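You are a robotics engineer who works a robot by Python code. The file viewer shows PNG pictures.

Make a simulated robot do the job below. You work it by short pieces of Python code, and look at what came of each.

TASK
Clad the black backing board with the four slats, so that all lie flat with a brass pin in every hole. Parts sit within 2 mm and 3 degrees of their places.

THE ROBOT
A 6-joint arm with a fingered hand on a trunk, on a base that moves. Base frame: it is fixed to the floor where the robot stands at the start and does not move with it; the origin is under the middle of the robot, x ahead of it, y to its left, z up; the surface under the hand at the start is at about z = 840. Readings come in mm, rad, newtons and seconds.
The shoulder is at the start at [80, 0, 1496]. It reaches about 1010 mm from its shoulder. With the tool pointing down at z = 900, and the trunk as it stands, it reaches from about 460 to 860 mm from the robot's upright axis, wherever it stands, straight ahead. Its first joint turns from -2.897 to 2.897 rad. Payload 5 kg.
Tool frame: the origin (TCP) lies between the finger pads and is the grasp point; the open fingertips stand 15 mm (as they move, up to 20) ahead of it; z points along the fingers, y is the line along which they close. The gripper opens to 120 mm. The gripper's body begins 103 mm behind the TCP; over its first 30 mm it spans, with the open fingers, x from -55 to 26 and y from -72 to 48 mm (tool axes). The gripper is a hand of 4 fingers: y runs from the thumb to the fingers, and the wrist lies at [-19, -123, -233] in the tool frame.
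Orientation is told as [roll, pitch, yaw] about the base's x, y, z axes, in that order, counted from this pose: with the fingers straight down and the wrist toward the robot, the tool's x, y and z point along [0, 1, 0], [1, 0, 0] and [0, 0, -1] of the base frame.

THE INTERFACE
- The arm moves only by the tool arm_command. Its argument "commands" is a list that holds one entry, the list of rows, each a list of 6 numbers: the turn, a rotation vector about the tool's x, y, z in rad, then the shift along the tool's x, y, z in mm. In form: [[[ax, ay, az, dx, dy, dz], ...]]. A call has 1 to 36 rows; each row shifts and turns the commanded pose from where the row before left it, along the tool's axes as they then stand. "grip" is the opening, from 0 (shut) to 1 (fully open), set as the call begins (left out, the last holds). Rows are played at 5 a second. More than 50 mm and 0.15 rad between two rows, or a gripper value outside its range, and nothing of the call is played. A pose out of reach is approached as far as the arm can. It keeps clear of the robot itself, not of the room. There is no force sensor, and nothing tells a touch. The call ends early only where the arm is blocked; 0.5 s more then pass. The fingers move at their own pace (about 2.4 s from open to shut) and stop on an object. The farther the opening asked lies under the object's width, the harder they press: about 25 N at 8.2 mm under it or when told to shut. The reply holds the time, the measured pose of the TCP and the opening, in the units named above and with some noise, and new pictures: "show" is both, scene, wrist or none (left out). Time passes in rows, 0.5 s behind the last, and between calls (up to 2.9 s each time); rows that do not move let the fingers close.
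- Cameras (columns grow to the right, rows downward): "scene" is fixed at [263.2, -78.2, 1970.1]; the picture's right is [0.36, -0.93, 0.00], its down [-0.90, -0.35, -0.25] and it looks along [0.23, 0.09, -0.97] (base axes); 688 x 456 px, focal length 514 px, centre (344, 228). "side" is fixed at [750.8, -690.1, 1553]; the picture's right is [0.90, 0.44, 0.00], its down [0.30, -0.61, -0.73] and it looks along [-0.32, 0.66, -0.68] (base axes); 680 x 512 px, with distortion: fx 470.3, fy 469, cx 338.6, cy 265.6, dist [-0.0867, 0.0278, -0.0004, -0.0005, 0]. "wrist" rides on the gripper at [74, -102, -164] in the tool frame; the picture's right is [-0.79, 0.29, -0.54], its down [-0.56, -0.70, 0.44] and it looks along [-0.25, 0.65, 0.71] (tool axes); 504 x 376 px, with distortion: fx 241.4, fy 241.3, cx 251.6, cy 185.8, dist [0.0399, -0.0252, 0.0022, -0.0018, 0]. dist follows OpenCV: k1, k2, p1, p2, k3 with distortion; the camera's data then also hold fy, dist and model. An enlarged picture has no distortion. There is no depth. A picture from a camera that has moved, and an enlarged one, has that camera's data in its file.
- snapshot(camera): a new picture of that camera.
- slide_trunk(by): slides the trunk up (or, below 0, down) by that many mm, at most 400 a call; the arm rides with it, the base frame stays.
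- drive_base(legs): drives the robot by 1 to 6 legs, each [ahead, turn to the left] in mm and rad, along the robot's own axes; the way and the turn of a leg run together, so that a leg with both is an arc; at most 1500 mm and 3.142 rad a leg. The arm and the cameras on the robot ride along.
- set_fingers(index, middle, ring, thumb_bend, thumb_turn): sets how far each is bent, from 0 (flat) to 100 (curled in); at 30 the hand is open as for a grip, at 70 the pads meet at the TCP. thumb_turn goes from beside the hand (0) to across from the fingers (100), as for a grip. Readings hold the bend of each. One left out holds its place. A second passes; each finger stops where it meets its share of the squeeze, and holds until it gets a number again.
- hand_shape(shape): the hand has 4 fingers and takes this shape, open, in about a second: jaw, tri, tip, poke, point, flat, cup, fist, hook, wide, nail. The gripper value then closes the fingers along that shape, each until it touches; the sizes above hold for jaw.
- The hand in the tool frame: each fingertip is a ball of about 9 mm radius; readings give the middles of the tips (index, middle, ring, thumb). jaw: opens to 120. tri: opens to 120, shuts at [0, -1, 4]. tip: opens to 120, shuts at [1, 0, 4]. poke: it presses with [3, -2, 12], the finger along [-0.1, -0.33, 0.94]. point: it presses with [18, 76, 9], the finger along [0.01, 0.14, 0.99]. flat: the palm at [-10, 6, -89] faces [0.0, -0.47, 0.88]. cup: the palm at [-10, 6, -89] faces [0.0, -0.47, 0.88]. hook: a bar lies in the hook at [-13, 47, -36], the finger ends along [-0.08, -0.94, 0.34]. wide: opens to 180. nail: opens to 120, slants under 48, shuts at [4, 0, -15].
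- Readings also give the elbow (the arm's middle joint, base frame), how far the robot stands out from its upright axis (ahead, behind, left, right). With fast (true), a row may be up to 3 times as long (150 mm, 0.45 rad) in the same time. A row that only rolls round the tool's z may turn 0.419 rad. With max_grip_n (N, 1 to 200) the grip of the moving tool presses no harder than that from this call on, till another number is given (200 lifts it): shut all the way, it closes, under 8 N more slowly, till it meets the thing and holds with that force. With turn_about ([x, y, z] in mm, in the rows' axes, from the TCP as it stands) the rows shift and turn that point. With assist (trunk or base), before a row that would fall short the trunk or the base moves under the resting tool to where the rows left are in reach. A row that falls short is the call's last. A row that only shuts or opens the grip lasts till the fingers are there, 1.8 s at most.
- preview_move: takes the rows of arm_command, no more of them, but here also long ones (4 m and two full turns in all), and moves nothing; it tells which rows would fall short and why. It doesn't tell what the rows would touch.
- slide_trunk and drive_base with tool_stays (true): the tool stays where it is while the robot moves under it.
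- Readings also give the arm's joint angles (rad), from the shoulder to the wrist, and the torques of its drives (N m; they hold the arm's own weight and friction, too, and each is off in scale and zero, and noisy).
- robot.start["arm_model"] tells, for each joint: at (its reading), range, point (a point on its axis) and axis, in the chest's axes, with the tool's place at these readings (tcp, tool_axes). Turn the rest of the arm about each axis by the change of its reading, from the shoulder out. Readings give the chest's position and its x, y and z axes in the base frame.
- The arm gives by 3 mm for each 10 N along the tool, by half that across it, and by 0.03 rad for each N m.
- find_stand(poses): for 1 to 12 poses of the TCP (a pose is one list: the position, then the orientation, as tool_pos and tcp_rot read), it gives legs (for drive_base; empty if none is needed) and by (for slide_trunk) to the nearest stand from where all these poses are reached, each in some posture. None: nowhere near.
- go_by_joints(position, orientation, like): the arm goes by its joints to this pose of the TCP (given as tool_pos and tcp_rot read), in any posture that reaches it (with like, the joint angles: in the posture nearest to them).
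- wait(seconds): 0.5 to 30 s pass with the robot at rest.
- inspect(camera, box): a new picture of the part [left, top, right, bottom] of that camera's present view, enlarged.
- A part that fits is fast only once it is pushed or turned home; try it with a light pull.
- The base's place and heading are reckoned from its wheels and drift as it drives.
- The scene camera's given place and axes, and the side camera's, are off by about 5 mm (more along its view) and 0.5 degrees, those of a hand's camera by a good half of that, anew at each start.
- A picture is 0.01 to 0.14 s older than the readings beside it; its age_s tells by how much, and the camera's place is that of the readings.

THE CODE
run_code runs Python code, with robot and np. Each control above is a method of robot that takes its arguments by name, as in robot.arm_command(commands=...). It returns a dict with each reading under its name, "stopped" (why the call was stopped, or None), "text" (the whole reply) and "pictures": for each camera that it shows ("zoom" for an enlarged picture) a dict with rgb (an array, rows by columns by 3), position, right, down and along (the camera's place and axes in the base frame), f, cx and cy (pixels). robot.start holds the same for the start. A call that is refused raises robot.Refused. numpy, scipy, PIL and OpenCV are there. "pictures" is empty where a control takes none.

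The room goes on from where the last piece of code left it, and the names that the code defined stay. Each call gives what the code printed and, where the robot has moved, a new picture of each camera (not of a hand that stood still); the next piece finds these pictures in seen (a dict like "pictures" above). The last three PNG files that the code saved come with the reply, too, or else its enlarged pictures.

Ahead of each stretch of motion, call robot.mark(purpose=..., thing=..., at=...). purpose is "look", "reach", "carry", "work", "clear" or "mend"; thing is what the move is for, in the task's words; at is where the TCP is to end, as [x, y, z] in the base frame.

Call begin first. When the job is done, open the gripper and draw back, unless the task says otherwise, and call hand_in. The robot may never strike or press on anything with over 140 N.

Request:
begin()

```text
The code runs in /workdir/runs/start0.
t: 0.0
tool_pos: [566.2, 434.4, 1105.3]
tcp_rot: [0.001, 0.001, -0.002]
gripper_width: 119.4
shape: jaw
bend: [30.0, 30.0, 30.0, 30.0, 97.0]
fingertips: [[8.5, 68.0, 3.7], [-14.1, 68.6, 4.9], [-36.0, 68.1, -0.3], [-0.7, -68.7, 1.7]]
joint angles: [-0.853, 0.571, 0.0, 1.613, -0.475, -1.707, 0.674]
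joint torques: [2.21, 27.04, 3.1, 11.96, -0.52, 1.02, -0.16]
elbow: [247.4, 188.3, 1174.9]
trunk travel left (down, up): [-775.0, 65.0]
robot x, y, heading: [-5.1, -1.6, 0.006]
stands out: [658.0, 296.0, 527.0, 338.0]
chest position: [-0.3, 0.0, 1495.4]
chest axes: [[1.0, 0.0, -0.0001], [0.0, 1.0, -0.0001], [0.0001, 0.0001, 1.0]]
at 0 s; pictures: scene, wrist, side
```

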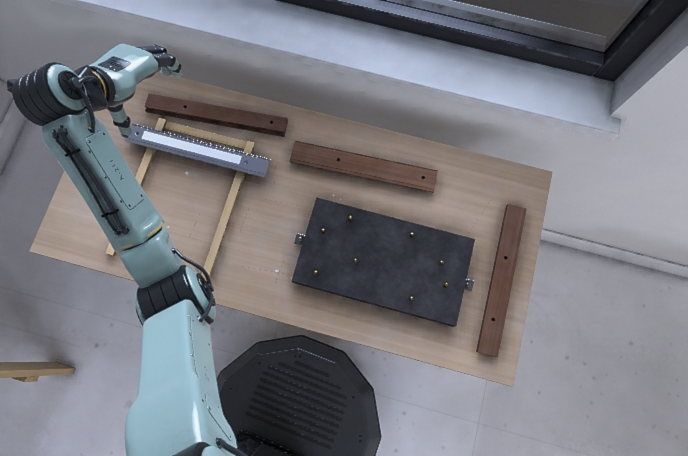

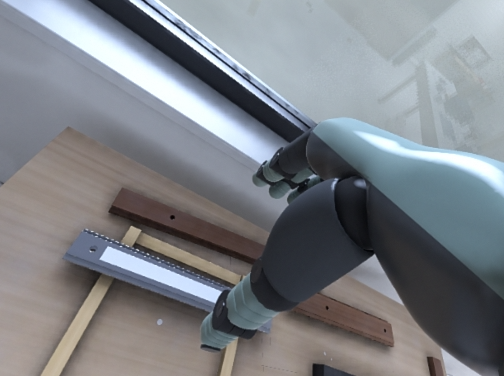

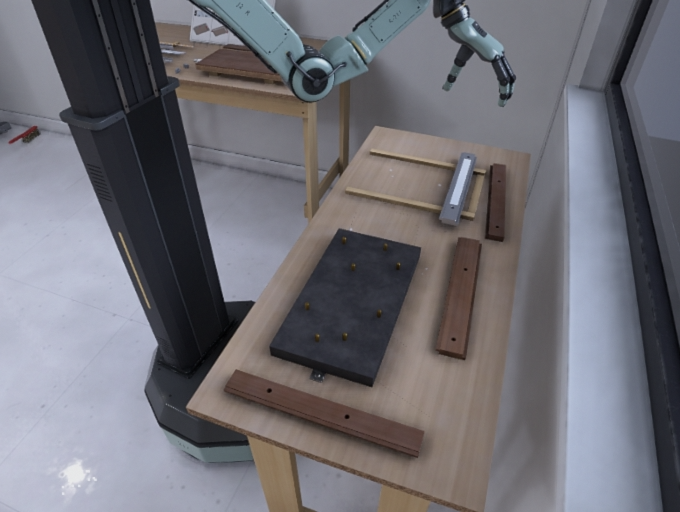

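```python
print(robot.start.keys())
print(robot.start['arm_model'])
for k,v in robot.start['pictures'].items():
    print(k,{a:b for a,b in v.items() if a!='rgb'})
r1=robot.inspect(camera='scene',box=[110,80,310,210])
r2=robot.inspect(camera='scene',box=[280,185,490,335])
r3=robot.inspect(camera='side',box=[420,140,530,250])
for r in (r1,r2,r3):
    v=r['pictures']['zoom']
    print(v['rgb'].shape,{a:b for a,b in v.items() if a!='rgb'})
```

```text
dict_keys(['stopped', 'text', 't', 'tool_pos', 'tcp_rot', 'gripper_width', 'shape', 'bend', 'fingertips', 'joint angles', 'joint torques', 'elbow', 'trunk travel left (down, up)', 'robot x, y, heading', 'stands out', 'chest position', 'chest axes', 'pictures', 'arm_model'])
{'at': [-0.85294, 0.57037, 0.0, 1.61356, -0.47438, -1.7078, 0.67335], 'range': [[-2.86234, 2.86234], [-1.15192, 2.16421], [0.0, 0.0], [0.03491, 2.56563], [-2.86234, 2.86234], [-2.00713, 2.00713], [-3.00197, 3.00197]], 'point': [[79.9, -0.2, 105.1], [79.9, -0.2, 0.1], [123.3, 49.5, -102.7], [245.9, 189.9, -321.6], [319.1, 273.7, -290.7], [443.4, 416.1, -157.7], [485.5, 416.1, -213.6]], 'axis': [[0.0001, 0.0001, -1.0], [0.7532, -0.6578, 0.0], [0.0, 0.0, 0.0], [0.7532, -0.6578, 0.0], [0.5379, 0.6159, 0.5756], [0.4971, -0.7832, 0.3736], [0.601, 0.0003, -0.7992]], 'slides': [False, False, False, False, False, False, False], 'tcp': [566.1, 435.7, -390.8], 'tool_axes': [[0.0018, 1.0, 0.0017], [1.0, -0.0018, -0.001], [-0.001, 0.0017, -1.0]]}
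scene {'position': array([ 263.2,  -78.2, 1970.1]), 'right': array([ 0.3567, -0.9342,  0.    ]), 'down': array([-0.9042, -0.3452, -0.2513]), 'along': array([ 0.2348,  0.0896, -0.9679]), 'f': 513.8, 'cx': 344.0, 'cy': 228.0, 'age_s': 0.085}
wrist {'position': array([ 463.6,  509. , 1269.9]), 'right': array([ 0.2884, -0.7903,  0.5406]), 'down': array([-0.703 , -0.5582, -0.4409]), 'along': array([ 0.6502, -0.2529, -0.7165]), 'f': 241.4, 'cx': 251.6, 'cy': 185.8, 'fy': 241.3, 'dist': array([ 0.0399, -0.0252,  0.0022, -0.0018,  0.    ]), 'model': 'radial', 'age_s': 0.078}
side {'position': array([ 750.8, -690.1, 1553. ]), 'right': array([0.8982, 0.4397, 0.    ]), 'down': array([ 0.3003, -0.6134, -0.7305]), 'along': array([-0.3212,  0.6561, -0.6829]), 'f': 470.3, 'cx': 338.6, 'cy': 265.6, 'fy': 469.0, 'dist': array([-0.0867,  0.0278, -0.0004, -0.0005,  0.    ]), 'model': 'radial', 'age_s': 0.07}
(456, 688, 3) {'position': array([ 263.2,  -78.2, 1970.1]), 'right': array([ 0.3567, -0.9342,  0.    ]), 'down': array([-0.9042, -0.3452, -0.2513]), 'along': array([ 0.2348,  0.0896, -0.9679]), 'f': 1767.6, 'cx': 805.0, 'cy': 513.5, 'age_s': 0.085}
(456, 688, 3) {'position': array([ 263.2,  -78.2, 1970.1]), 'right': array([ 0.3567, -0.9342,  0.    ]), 'down': array([-0.9042, -0.3452, -0.2513]), 'along': array([ 0.2348,  0.0896, -0.9679]), 'f': 1562.1, 'cx': 219.4, 'cy': 130.7, 'age_s': 0.085}
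(513, 680, 3) {'position': array([ 750.8, -690.1, 1553. ]), 'right': array([0.8982, 0.4397, 0.    ]), 'down': array([ 0.3003, -0.6134, -0.7305]), 'along': array([-0.3212,  0.6561, -0.6829]), 'f': 2140.2, 'cx': -290.4, 'cy': 584.6, 'age_s': 0.07}
at 0 s; pictures: 002_zoom.png, 003_zoom.png, 004_zoom.png
```

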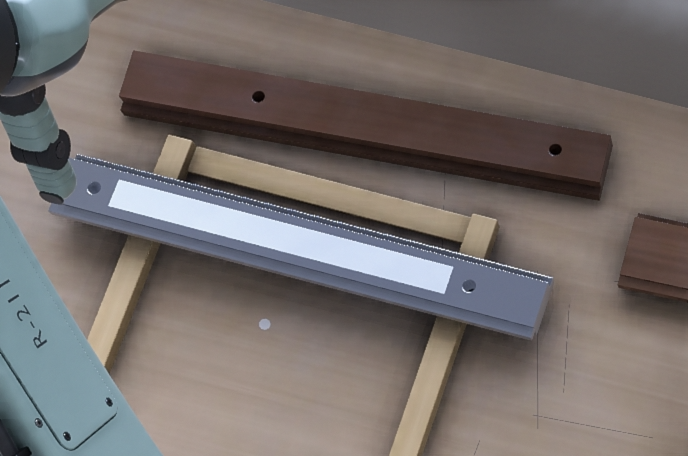

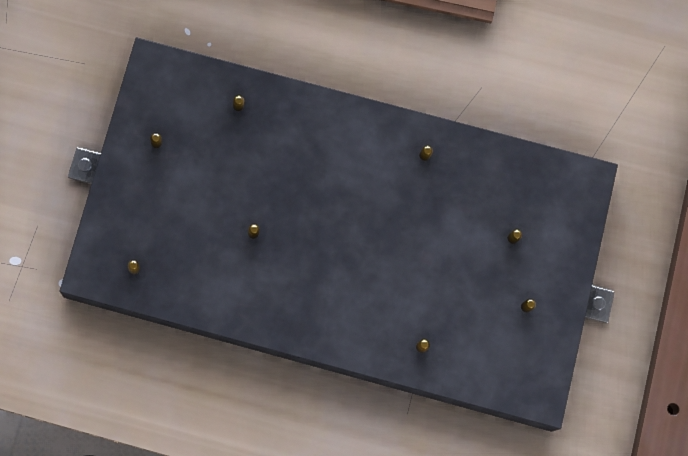

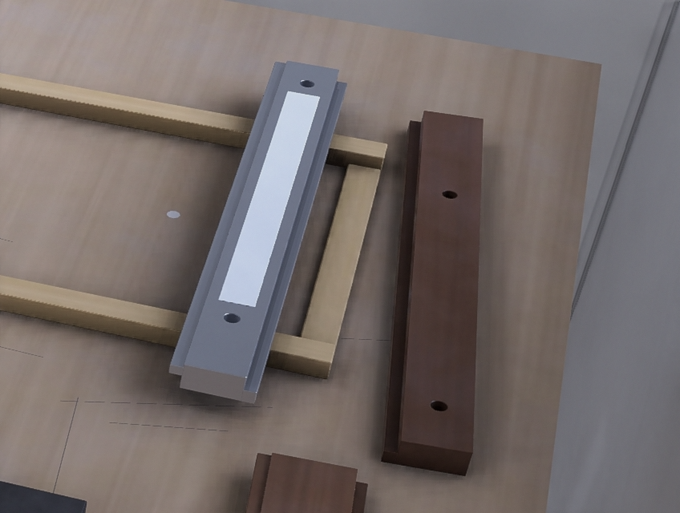

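```python
r1=robot.inspect(camera='side',box=[160,0,320,110])
r2=robot.inspect(camera='side',box=[410,300,500,370])
r3=robot.inspect(camera='side',box=[430,190,520,260])
```

```text
at 0 s; pictures: 005_zoom.png, 006_zoom.png, 007_zoom.png
```

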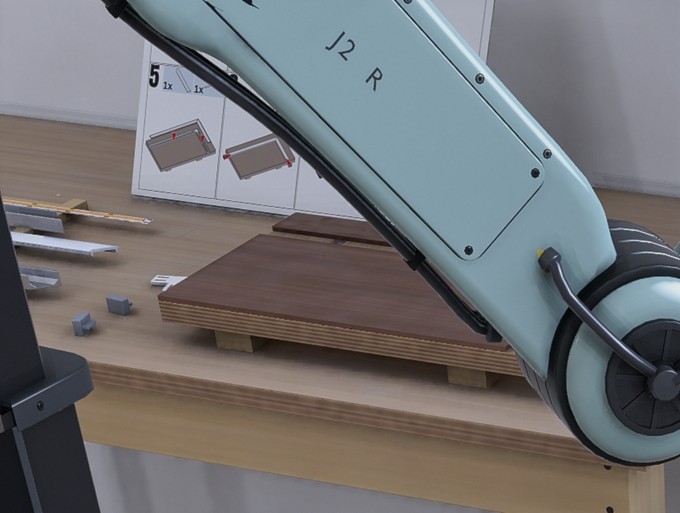

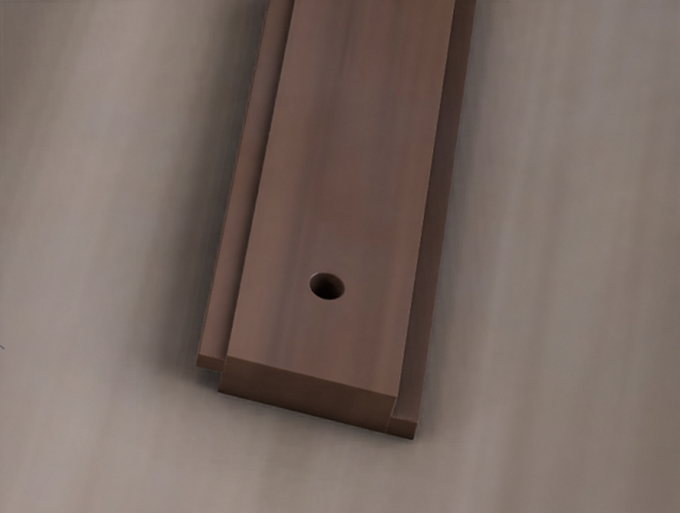

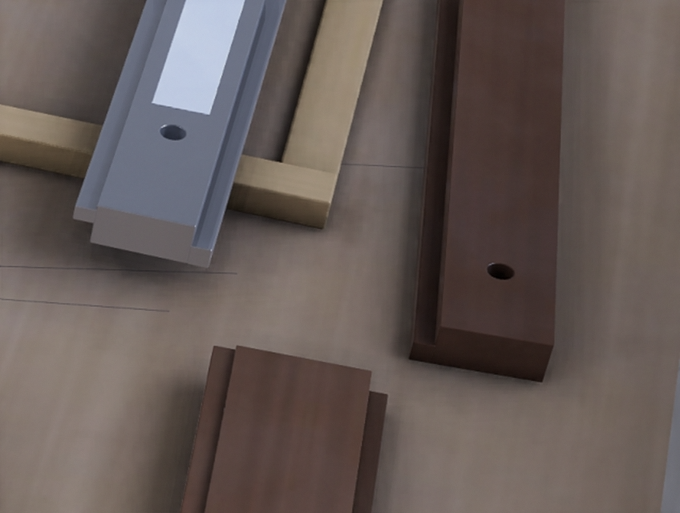

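```python
r1=robot.inspect(camera='side',box=[210,350,320,430])
r2=robot.inspect(camera='side',box=[340,395,450,475])
r3=robot.inspect(camera='side',box=[250,220,440,390])
```

```text
at 0 s; pictures: 008_zoom.png, 009_zoom.png, 010_zoom.png
```

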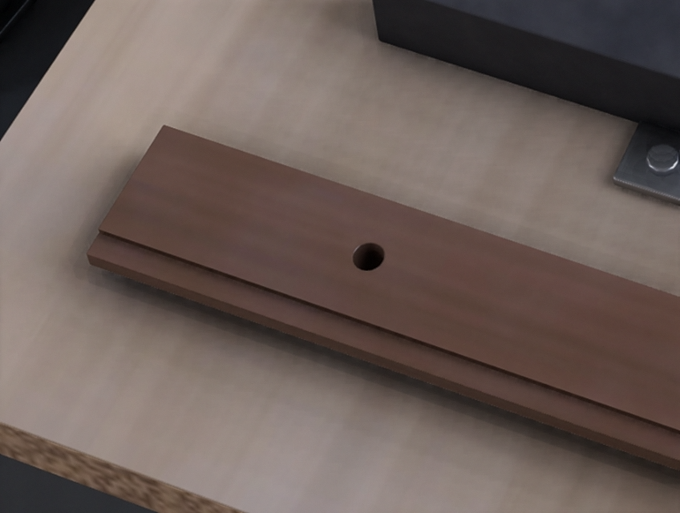

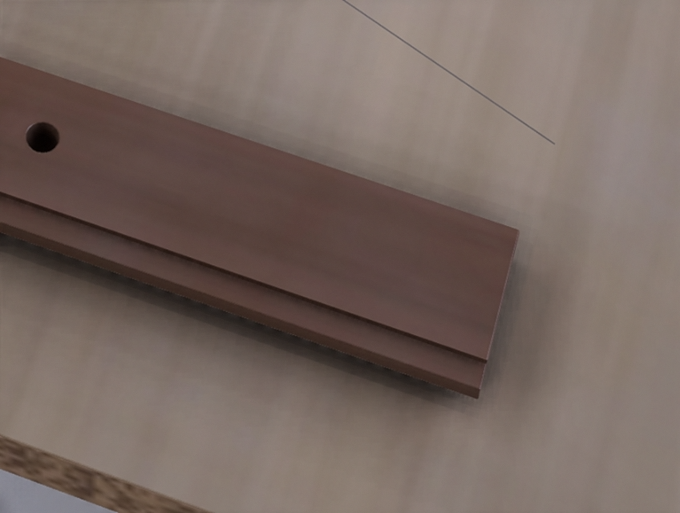

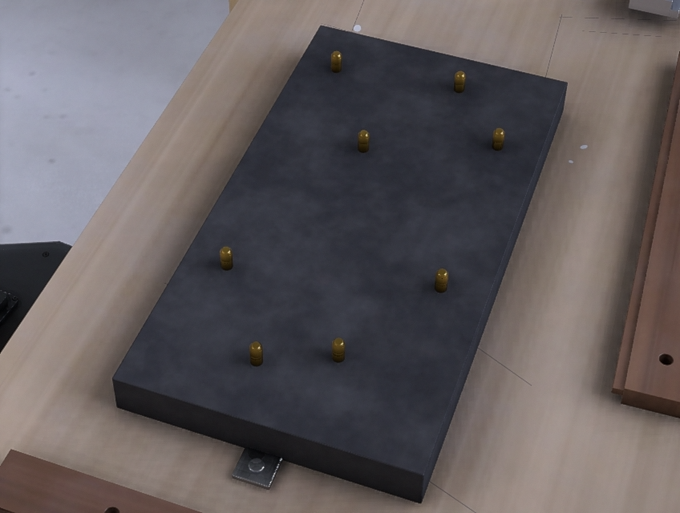

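```python
import cv2, os, pickle
from PIL import Image
def zoom(cam,cx,cy,z=6.0):
    W,H=(688,456) if cam=='scene' else ((680,512) if cam=='side' else (504,376))
    w,h=W/z,H/z
    l=min(max(cx-w/2,0),W-w); t=min(max(cy-h/2,0),H-h)
    r=robot.inspect(camera=cam,box=[int(round(l)),int(round(t)),int(round(l+w)),int(round(t+h))])
    return r['pictures']['zoom']
def crop(p,box,name,s=3,gamma=1.0,grid=20):
    l,t,r,b=box
    im=p['rgb'][t:b,l:r].astype(np.float32)/255
    im=(np.clip(im,0,1)**gamma*255).astype(np.uint8)
    im=cv2.resize(im,None,fx=s,fy=s,interpolation=cv2.INTER_CUBIC)
    if grid:
        for x in range((l//grid+1)*grid,r,grid):
            X=int((x-l+0.5)*s); cv2.line(im,(X,0),(X,6),(255,255,0),1); cv2.putText(im,str(x),(X-12,18),0,0.35,(255,255,0),1)
        for y in range((t//grid+1)*grid,b,grid):
            Y=int((y-t+0.5)*s); cv2.line(im,(0,Y),(6,Y),(255,255,0),1); cv2.putText(im,str(y),(8,Y+4),0,0.35,(255,255,0),1)
    Image.fromarray(im).save(name)
Z={}
Z['s_g_near']=zoom('side',470,215)
Z['s_g_far']=zoom('side',480,165)
Z['s_b_near']=zoom('side',452,340)
def show(p): print(p['rgb'].shape,{a:b for a,b in p.items() if a in('f','cx','cy')})
for k in Z: show(Z[k])
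crop(Z['s_g_near'],[130,200,560,460],'a.png',s=2,gamma=0.7)
crop(Z['s_g_far'],[150,100,560,360],'b.png',s=2,gamma=0.7)
crop(Z['s_b_near'],[200,200,500,420],'c.png',s=3,gamma=0.7)
```

```text
(513, 680, 3) {'f': 2730.6, 'cx': -433.4, 'cy': 555.8}
(513, 680, 3) {'f': 2701.9, 'cx': -486.9, 'cy': 846.3}
(513, 680, 3) {'f': 2736.7, 'cx': -329.0, 'cy': -183.9}
at 0 s; pictures: a.png, b.png, c.png
```

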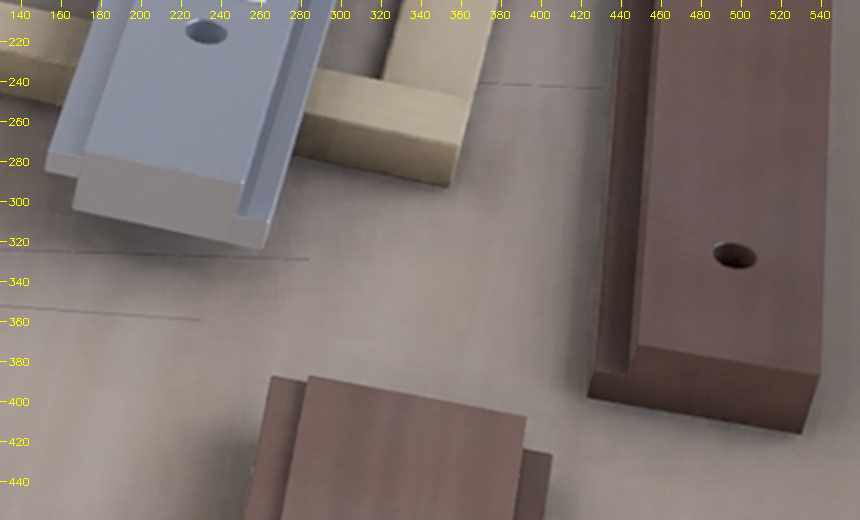

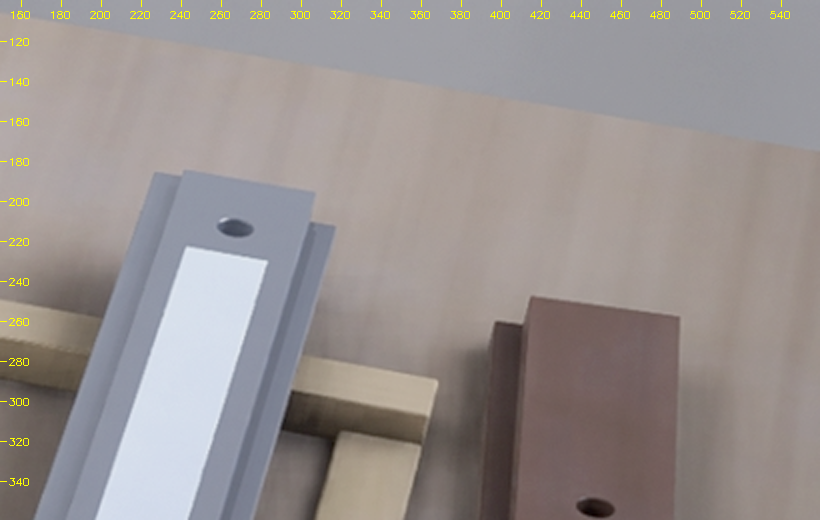

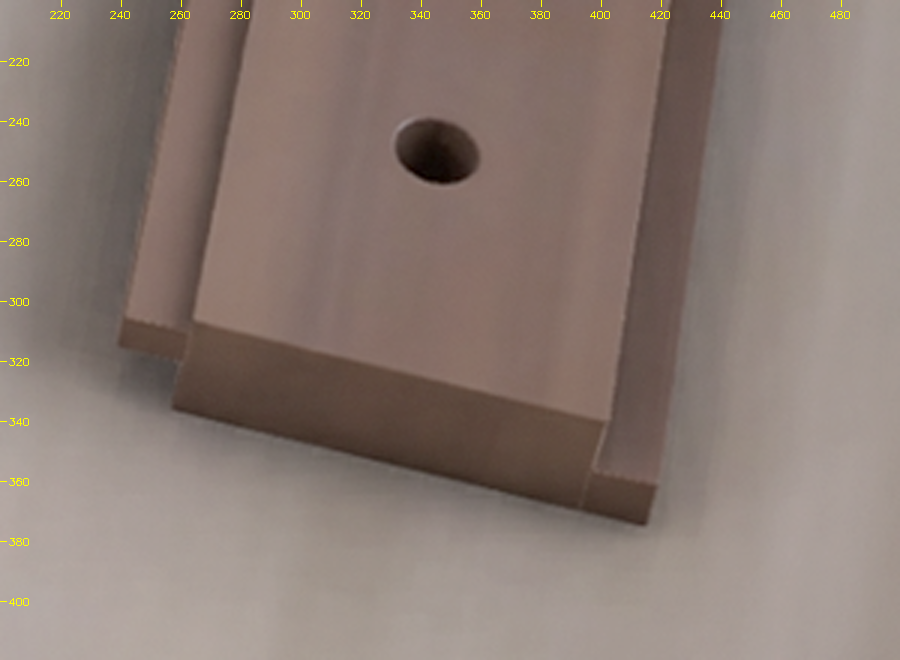

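```python
Z['c_A1']=zoom('scene',185,120)
Z['c_A2']=zoom('scene',260,150)
Z['c_B1']=zoom('scene',330,165)
Z['c_B2']=zoom('scene',405,180)
Z['c_D1']=zoom('scene',505,235)
Z['c_D2']=zoom('scene',495,325)
Z['c_P1']=zoom('scene',340,225)
Z['c_P2']=zoom('scene',340,270)
Z['c_P3']=zoom('scene',430,255)
Z['c_P4']=zoom('scene',430,300)
Z['s_P1']=zoom('side',378,255)
Z['s_P2']=zoom('side',330,330)
Z['s_P3']=zoom('side',350,355)
Z['s_B2']=zoom('side',465,265)
Z['s_D1']=zoom('side',265,390)
Z['s_D2']=zoom('side',385,430)
Z['s_A']=zoom('side',490,200)
for k in ['c_A1','c_A2','c_B1']:
    crop(Z[k],[0,0,688,456],k+'.png',s=2,gamma=0.8,grid=40)
```

```text
at 0 s; pictures: c_A1.png, c_A2.png, c_B1.png
```

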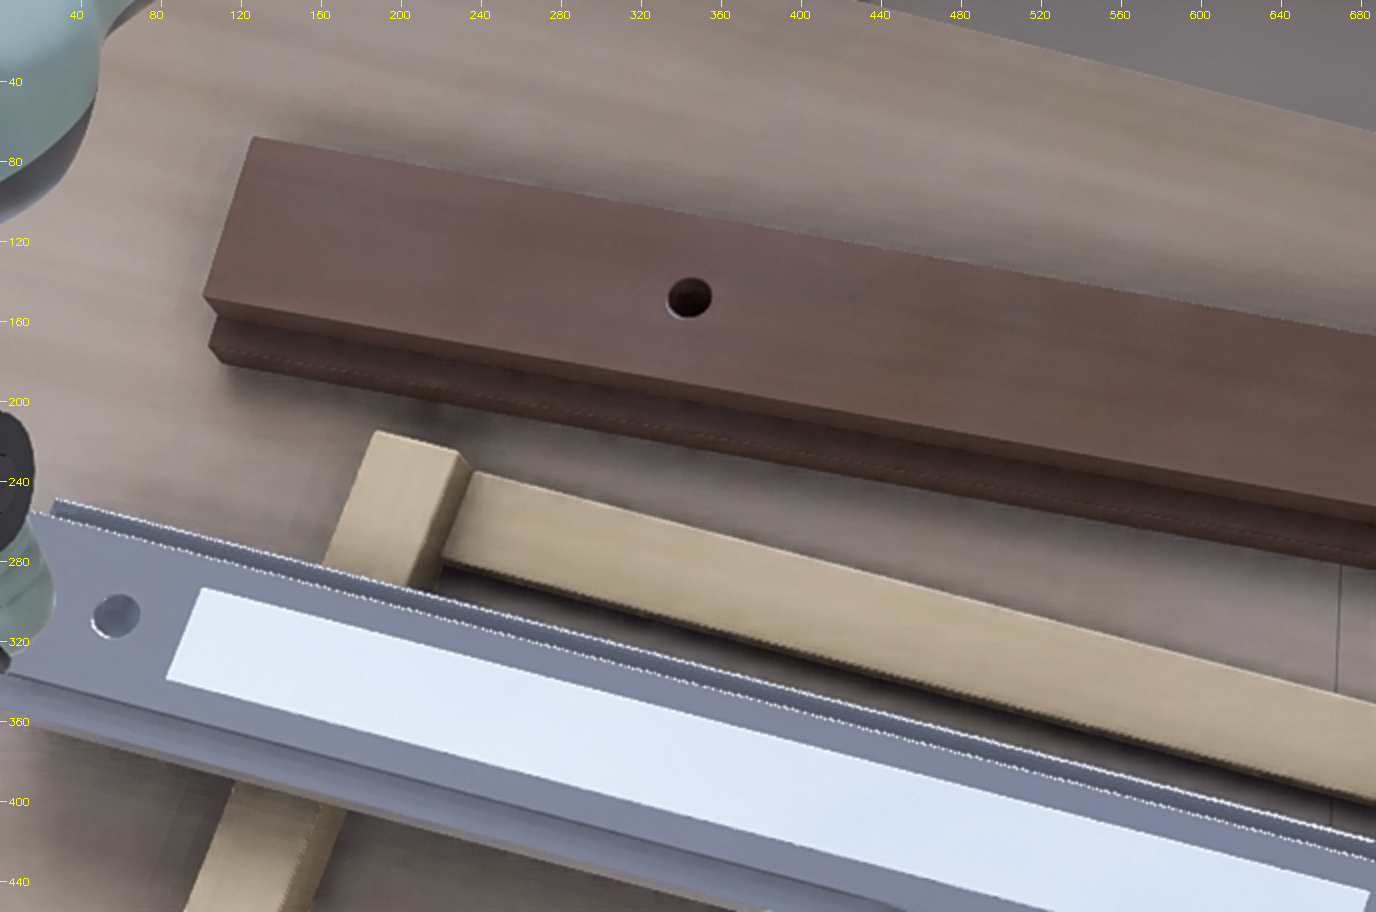

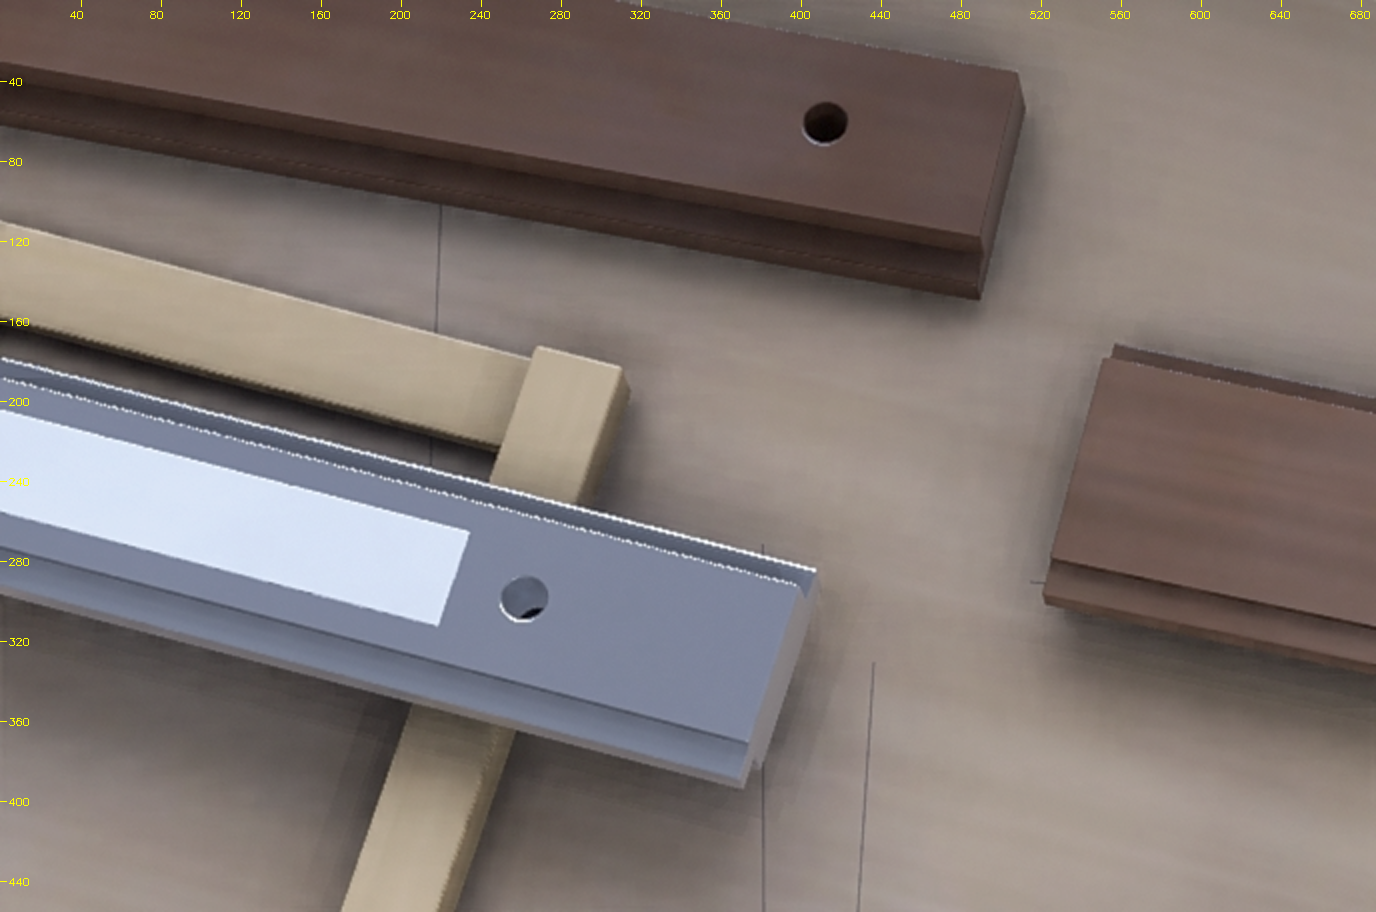

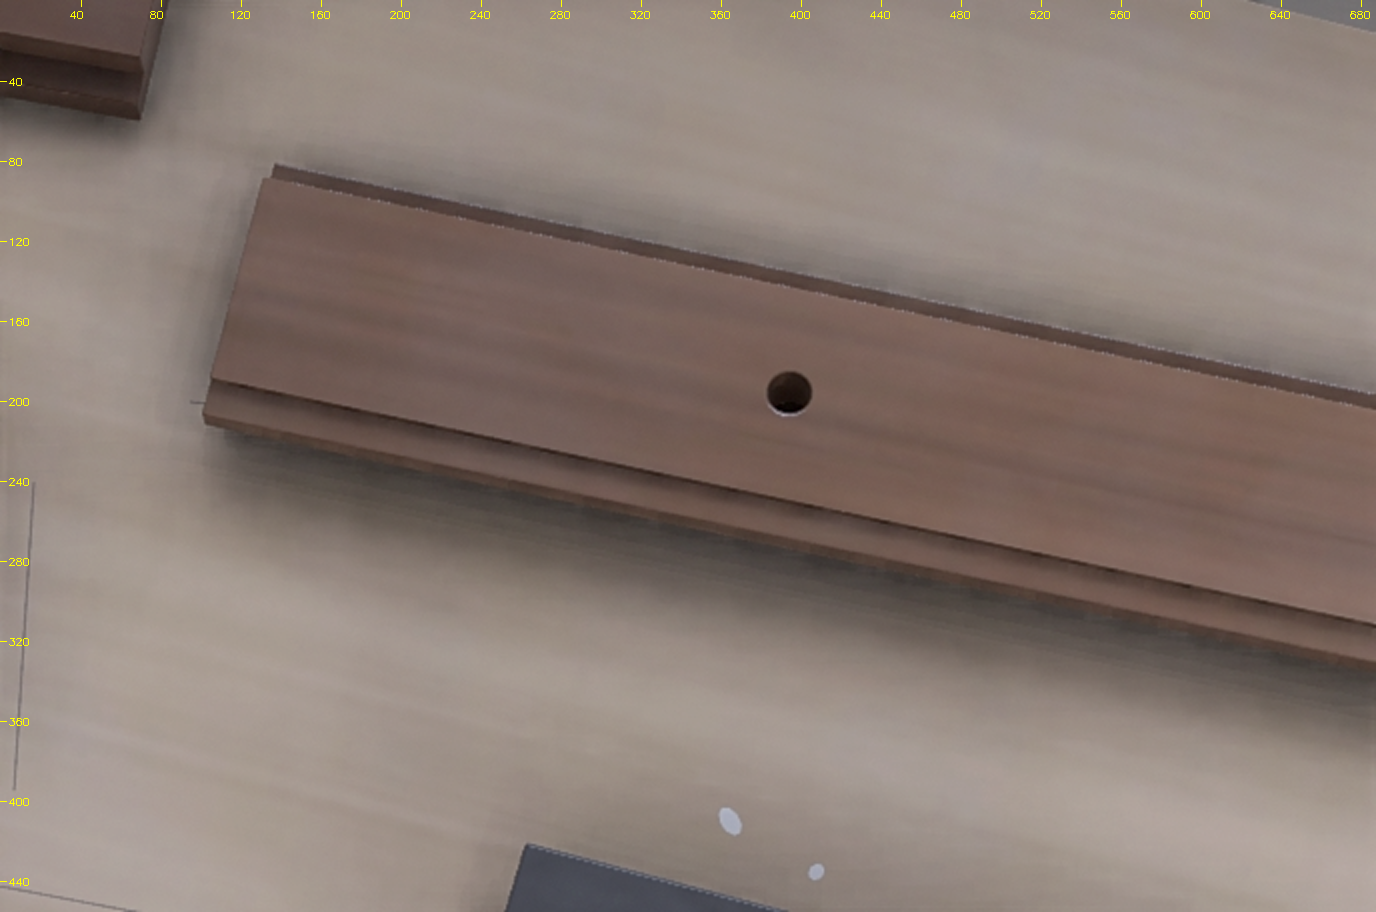

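```python
for k in ['c_B2','c_D1','c_D2']:
    crop(Z[k],[0,0,688,456],k+'.png',s=2,gamma=0.8,grid=40)
```

```text
at 0 s; pictures: c_B2.png, c_D1.png, c_D2.png
```

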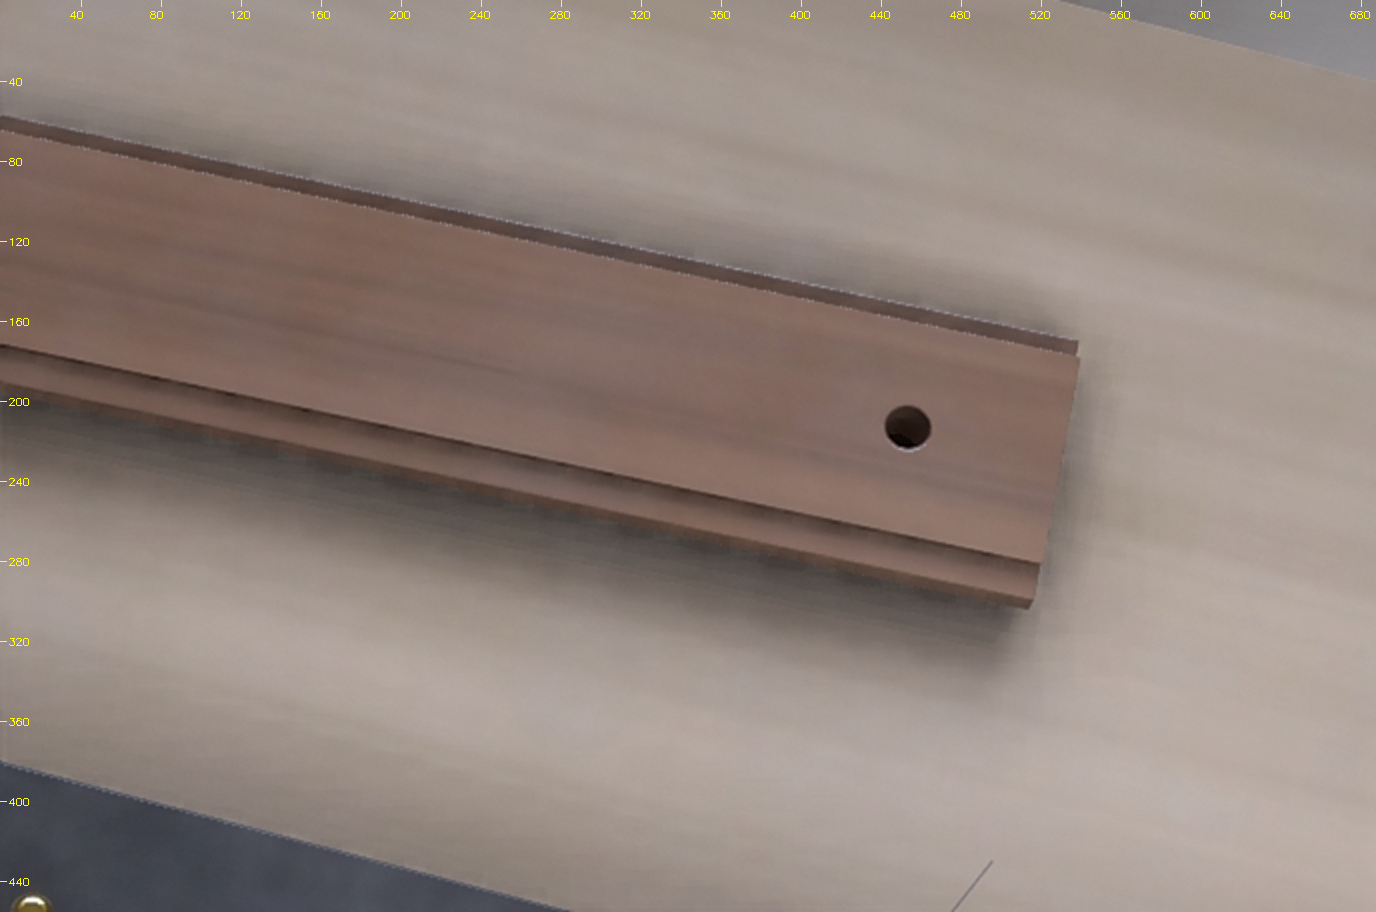

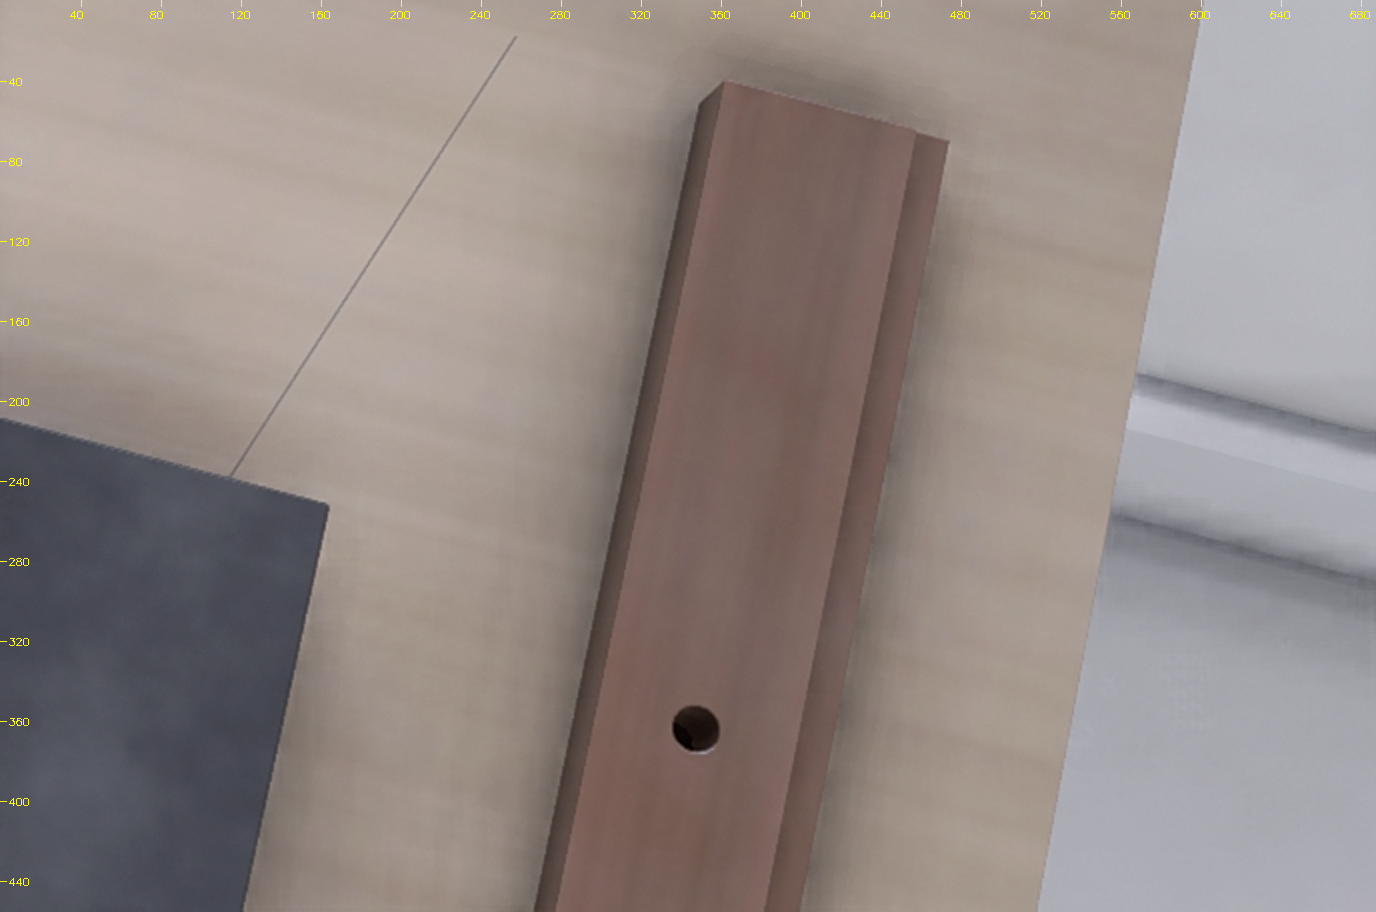

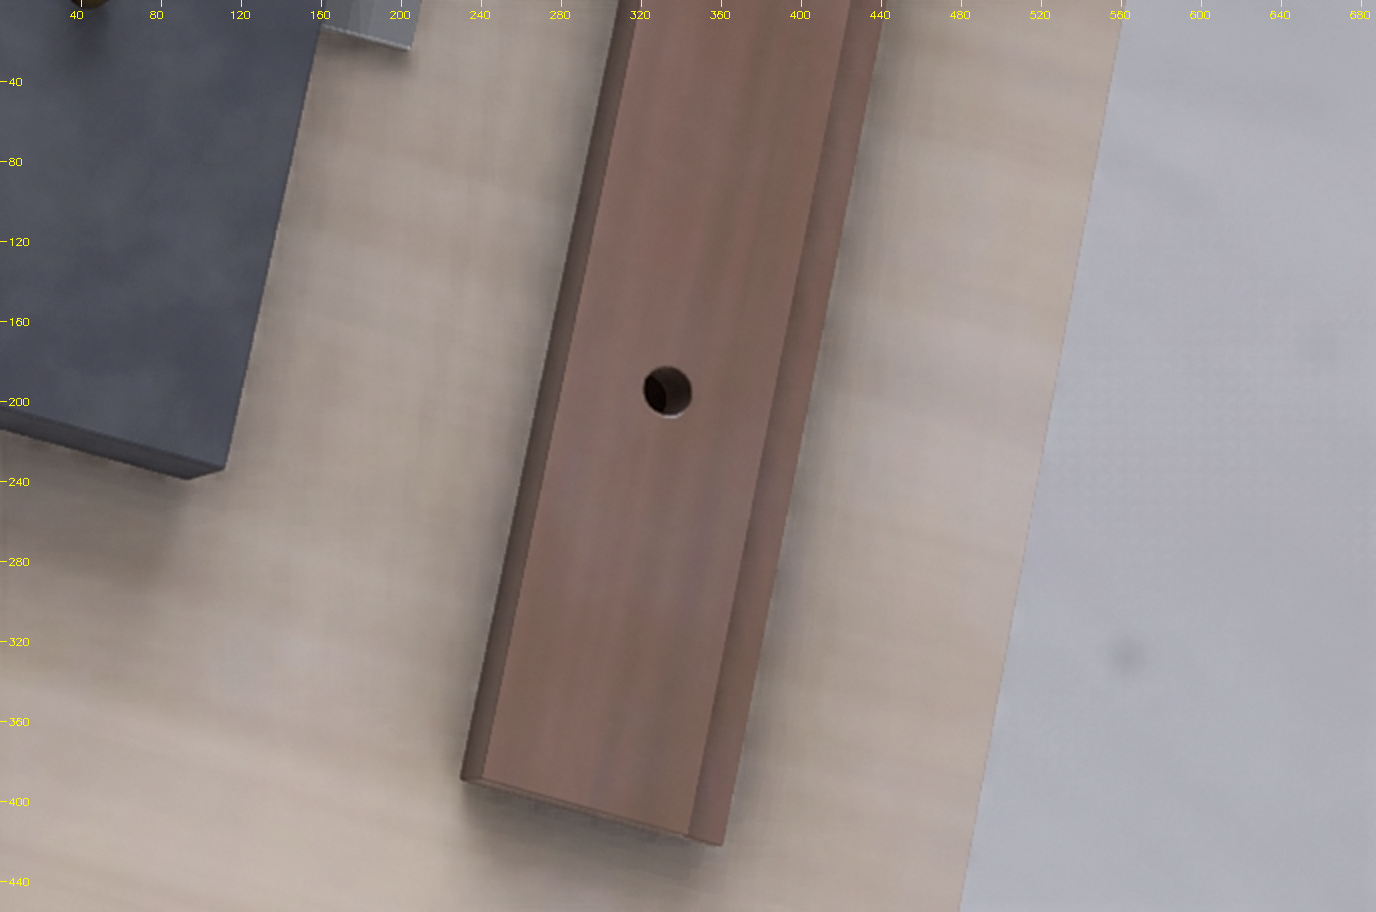

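```python
for k in ['c_P1','c_P2','c_P3']:
    crop(Z[k],[0,0,688,456],k+'.png',s=2,gamma=0.7,grid=40)
```

```text
at 0 s; pictures: c_P1.png, c_P2.png, c_P3.png
```

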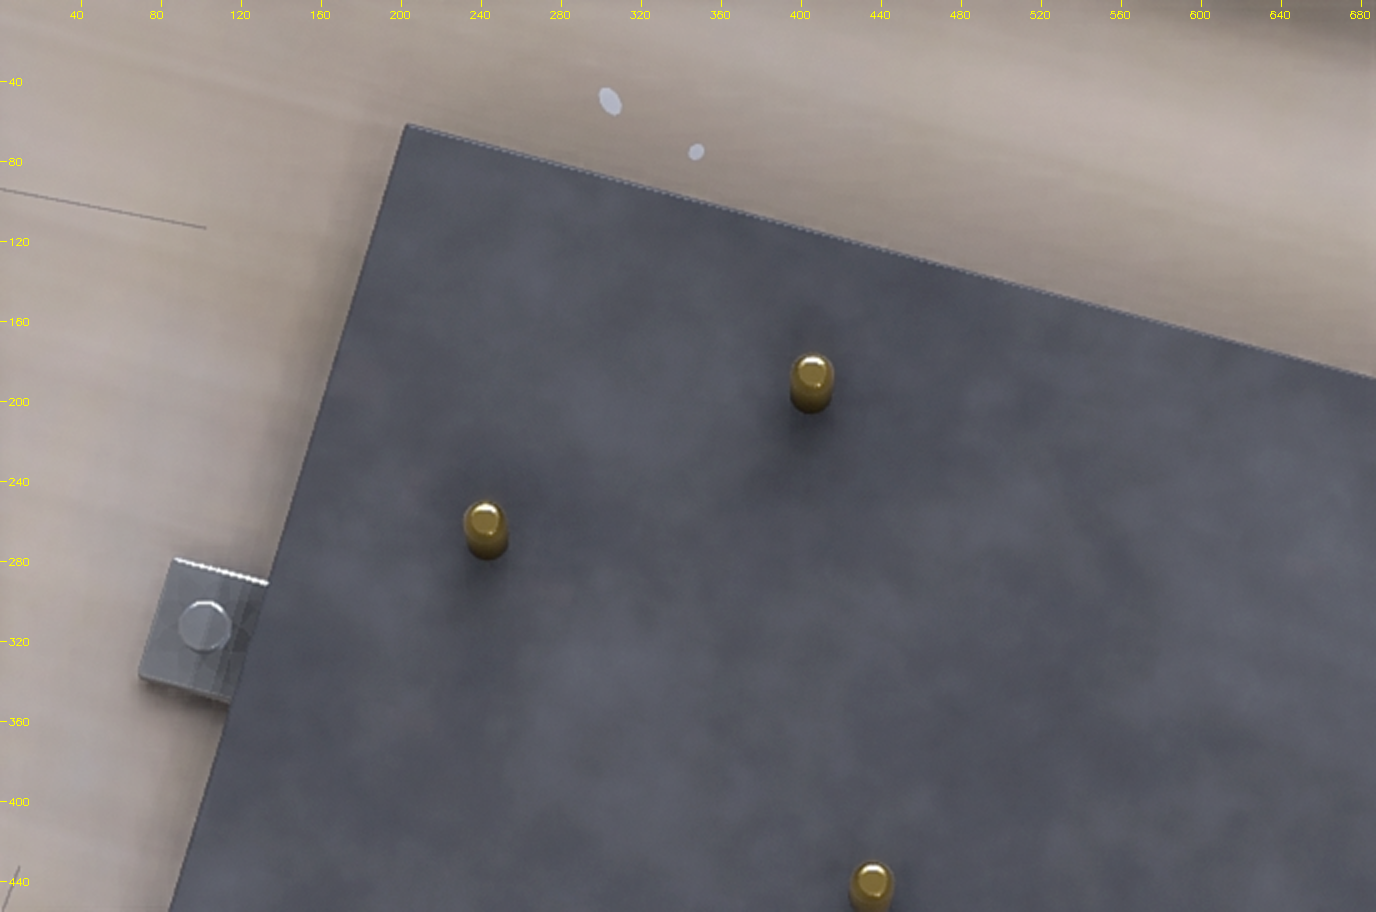

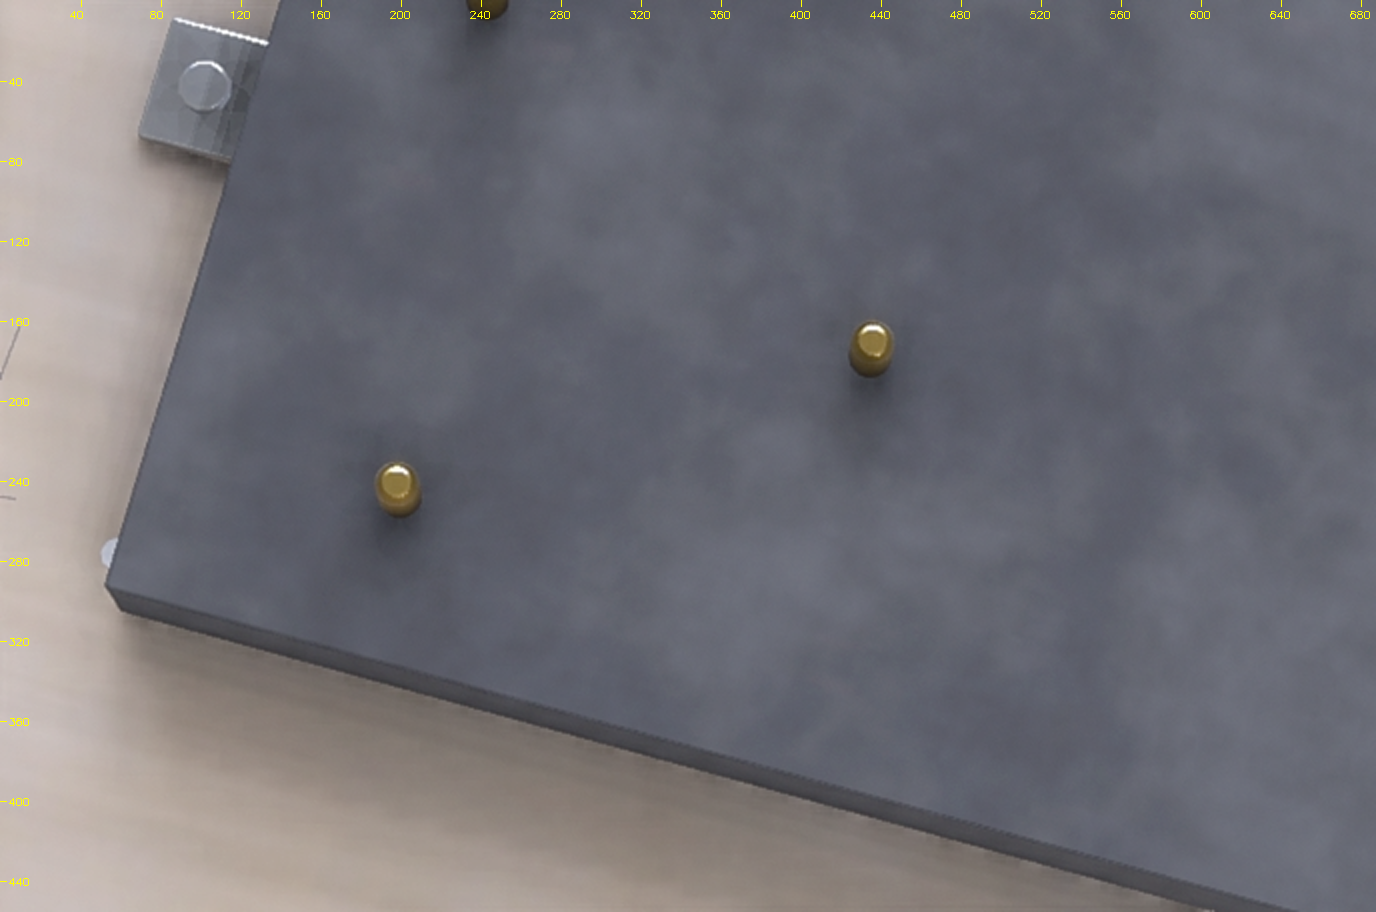

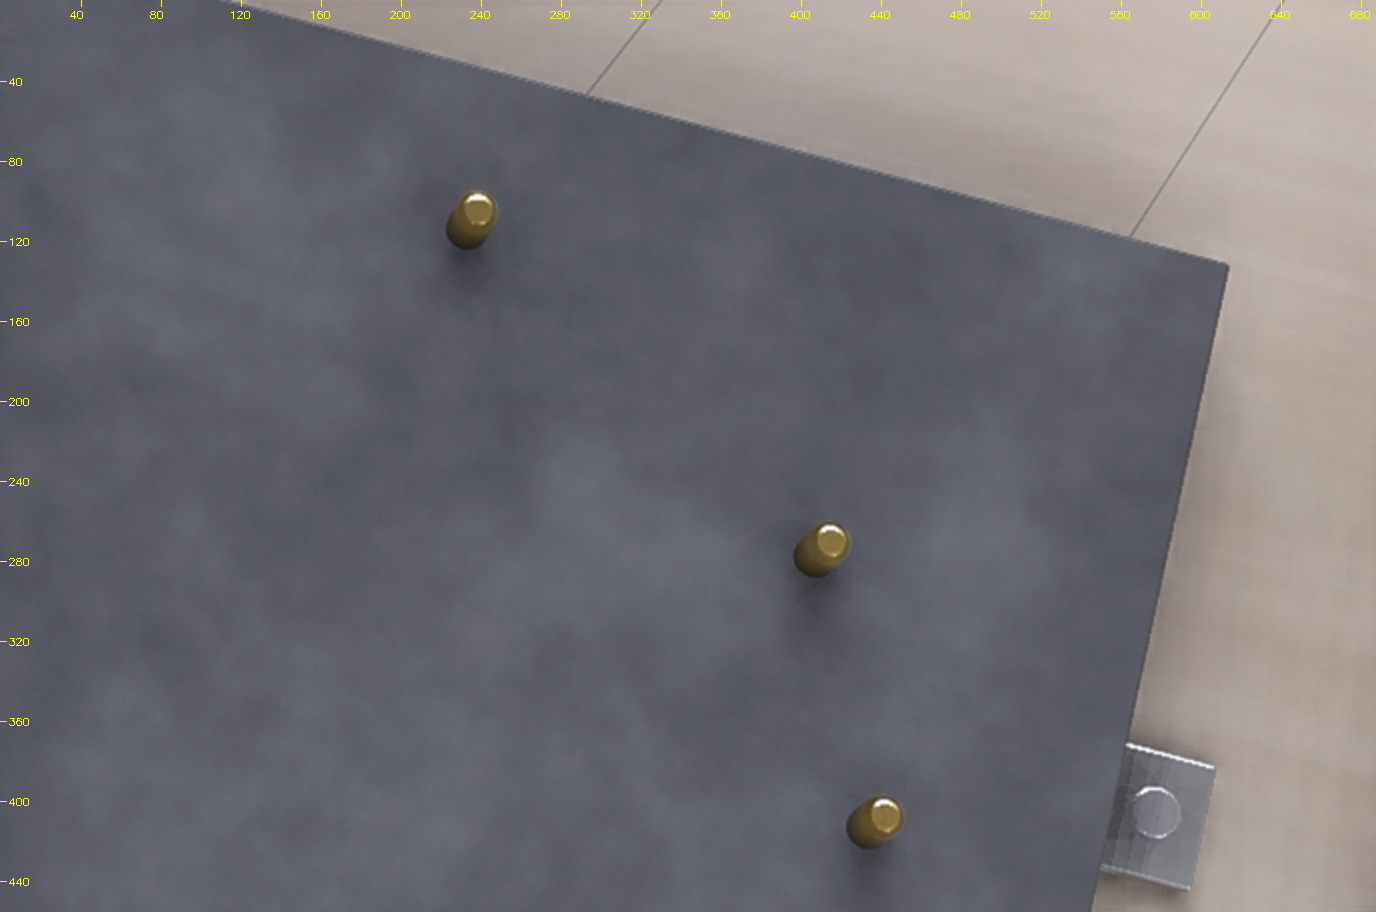

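```python
crop(Z['c_P4'],[0,0,688,456],'c_P4.png',s=2,gamma=0.7,grid=40)
for k in ['s_P1','s_P3']:
    crop(Z[k],[0,0,680,513],k+'.png',s=2,gamma=0.7,grid=40)
```

```text
at 0 s; pictures: c_P4.png, s_P1.png, s_P3.png
```

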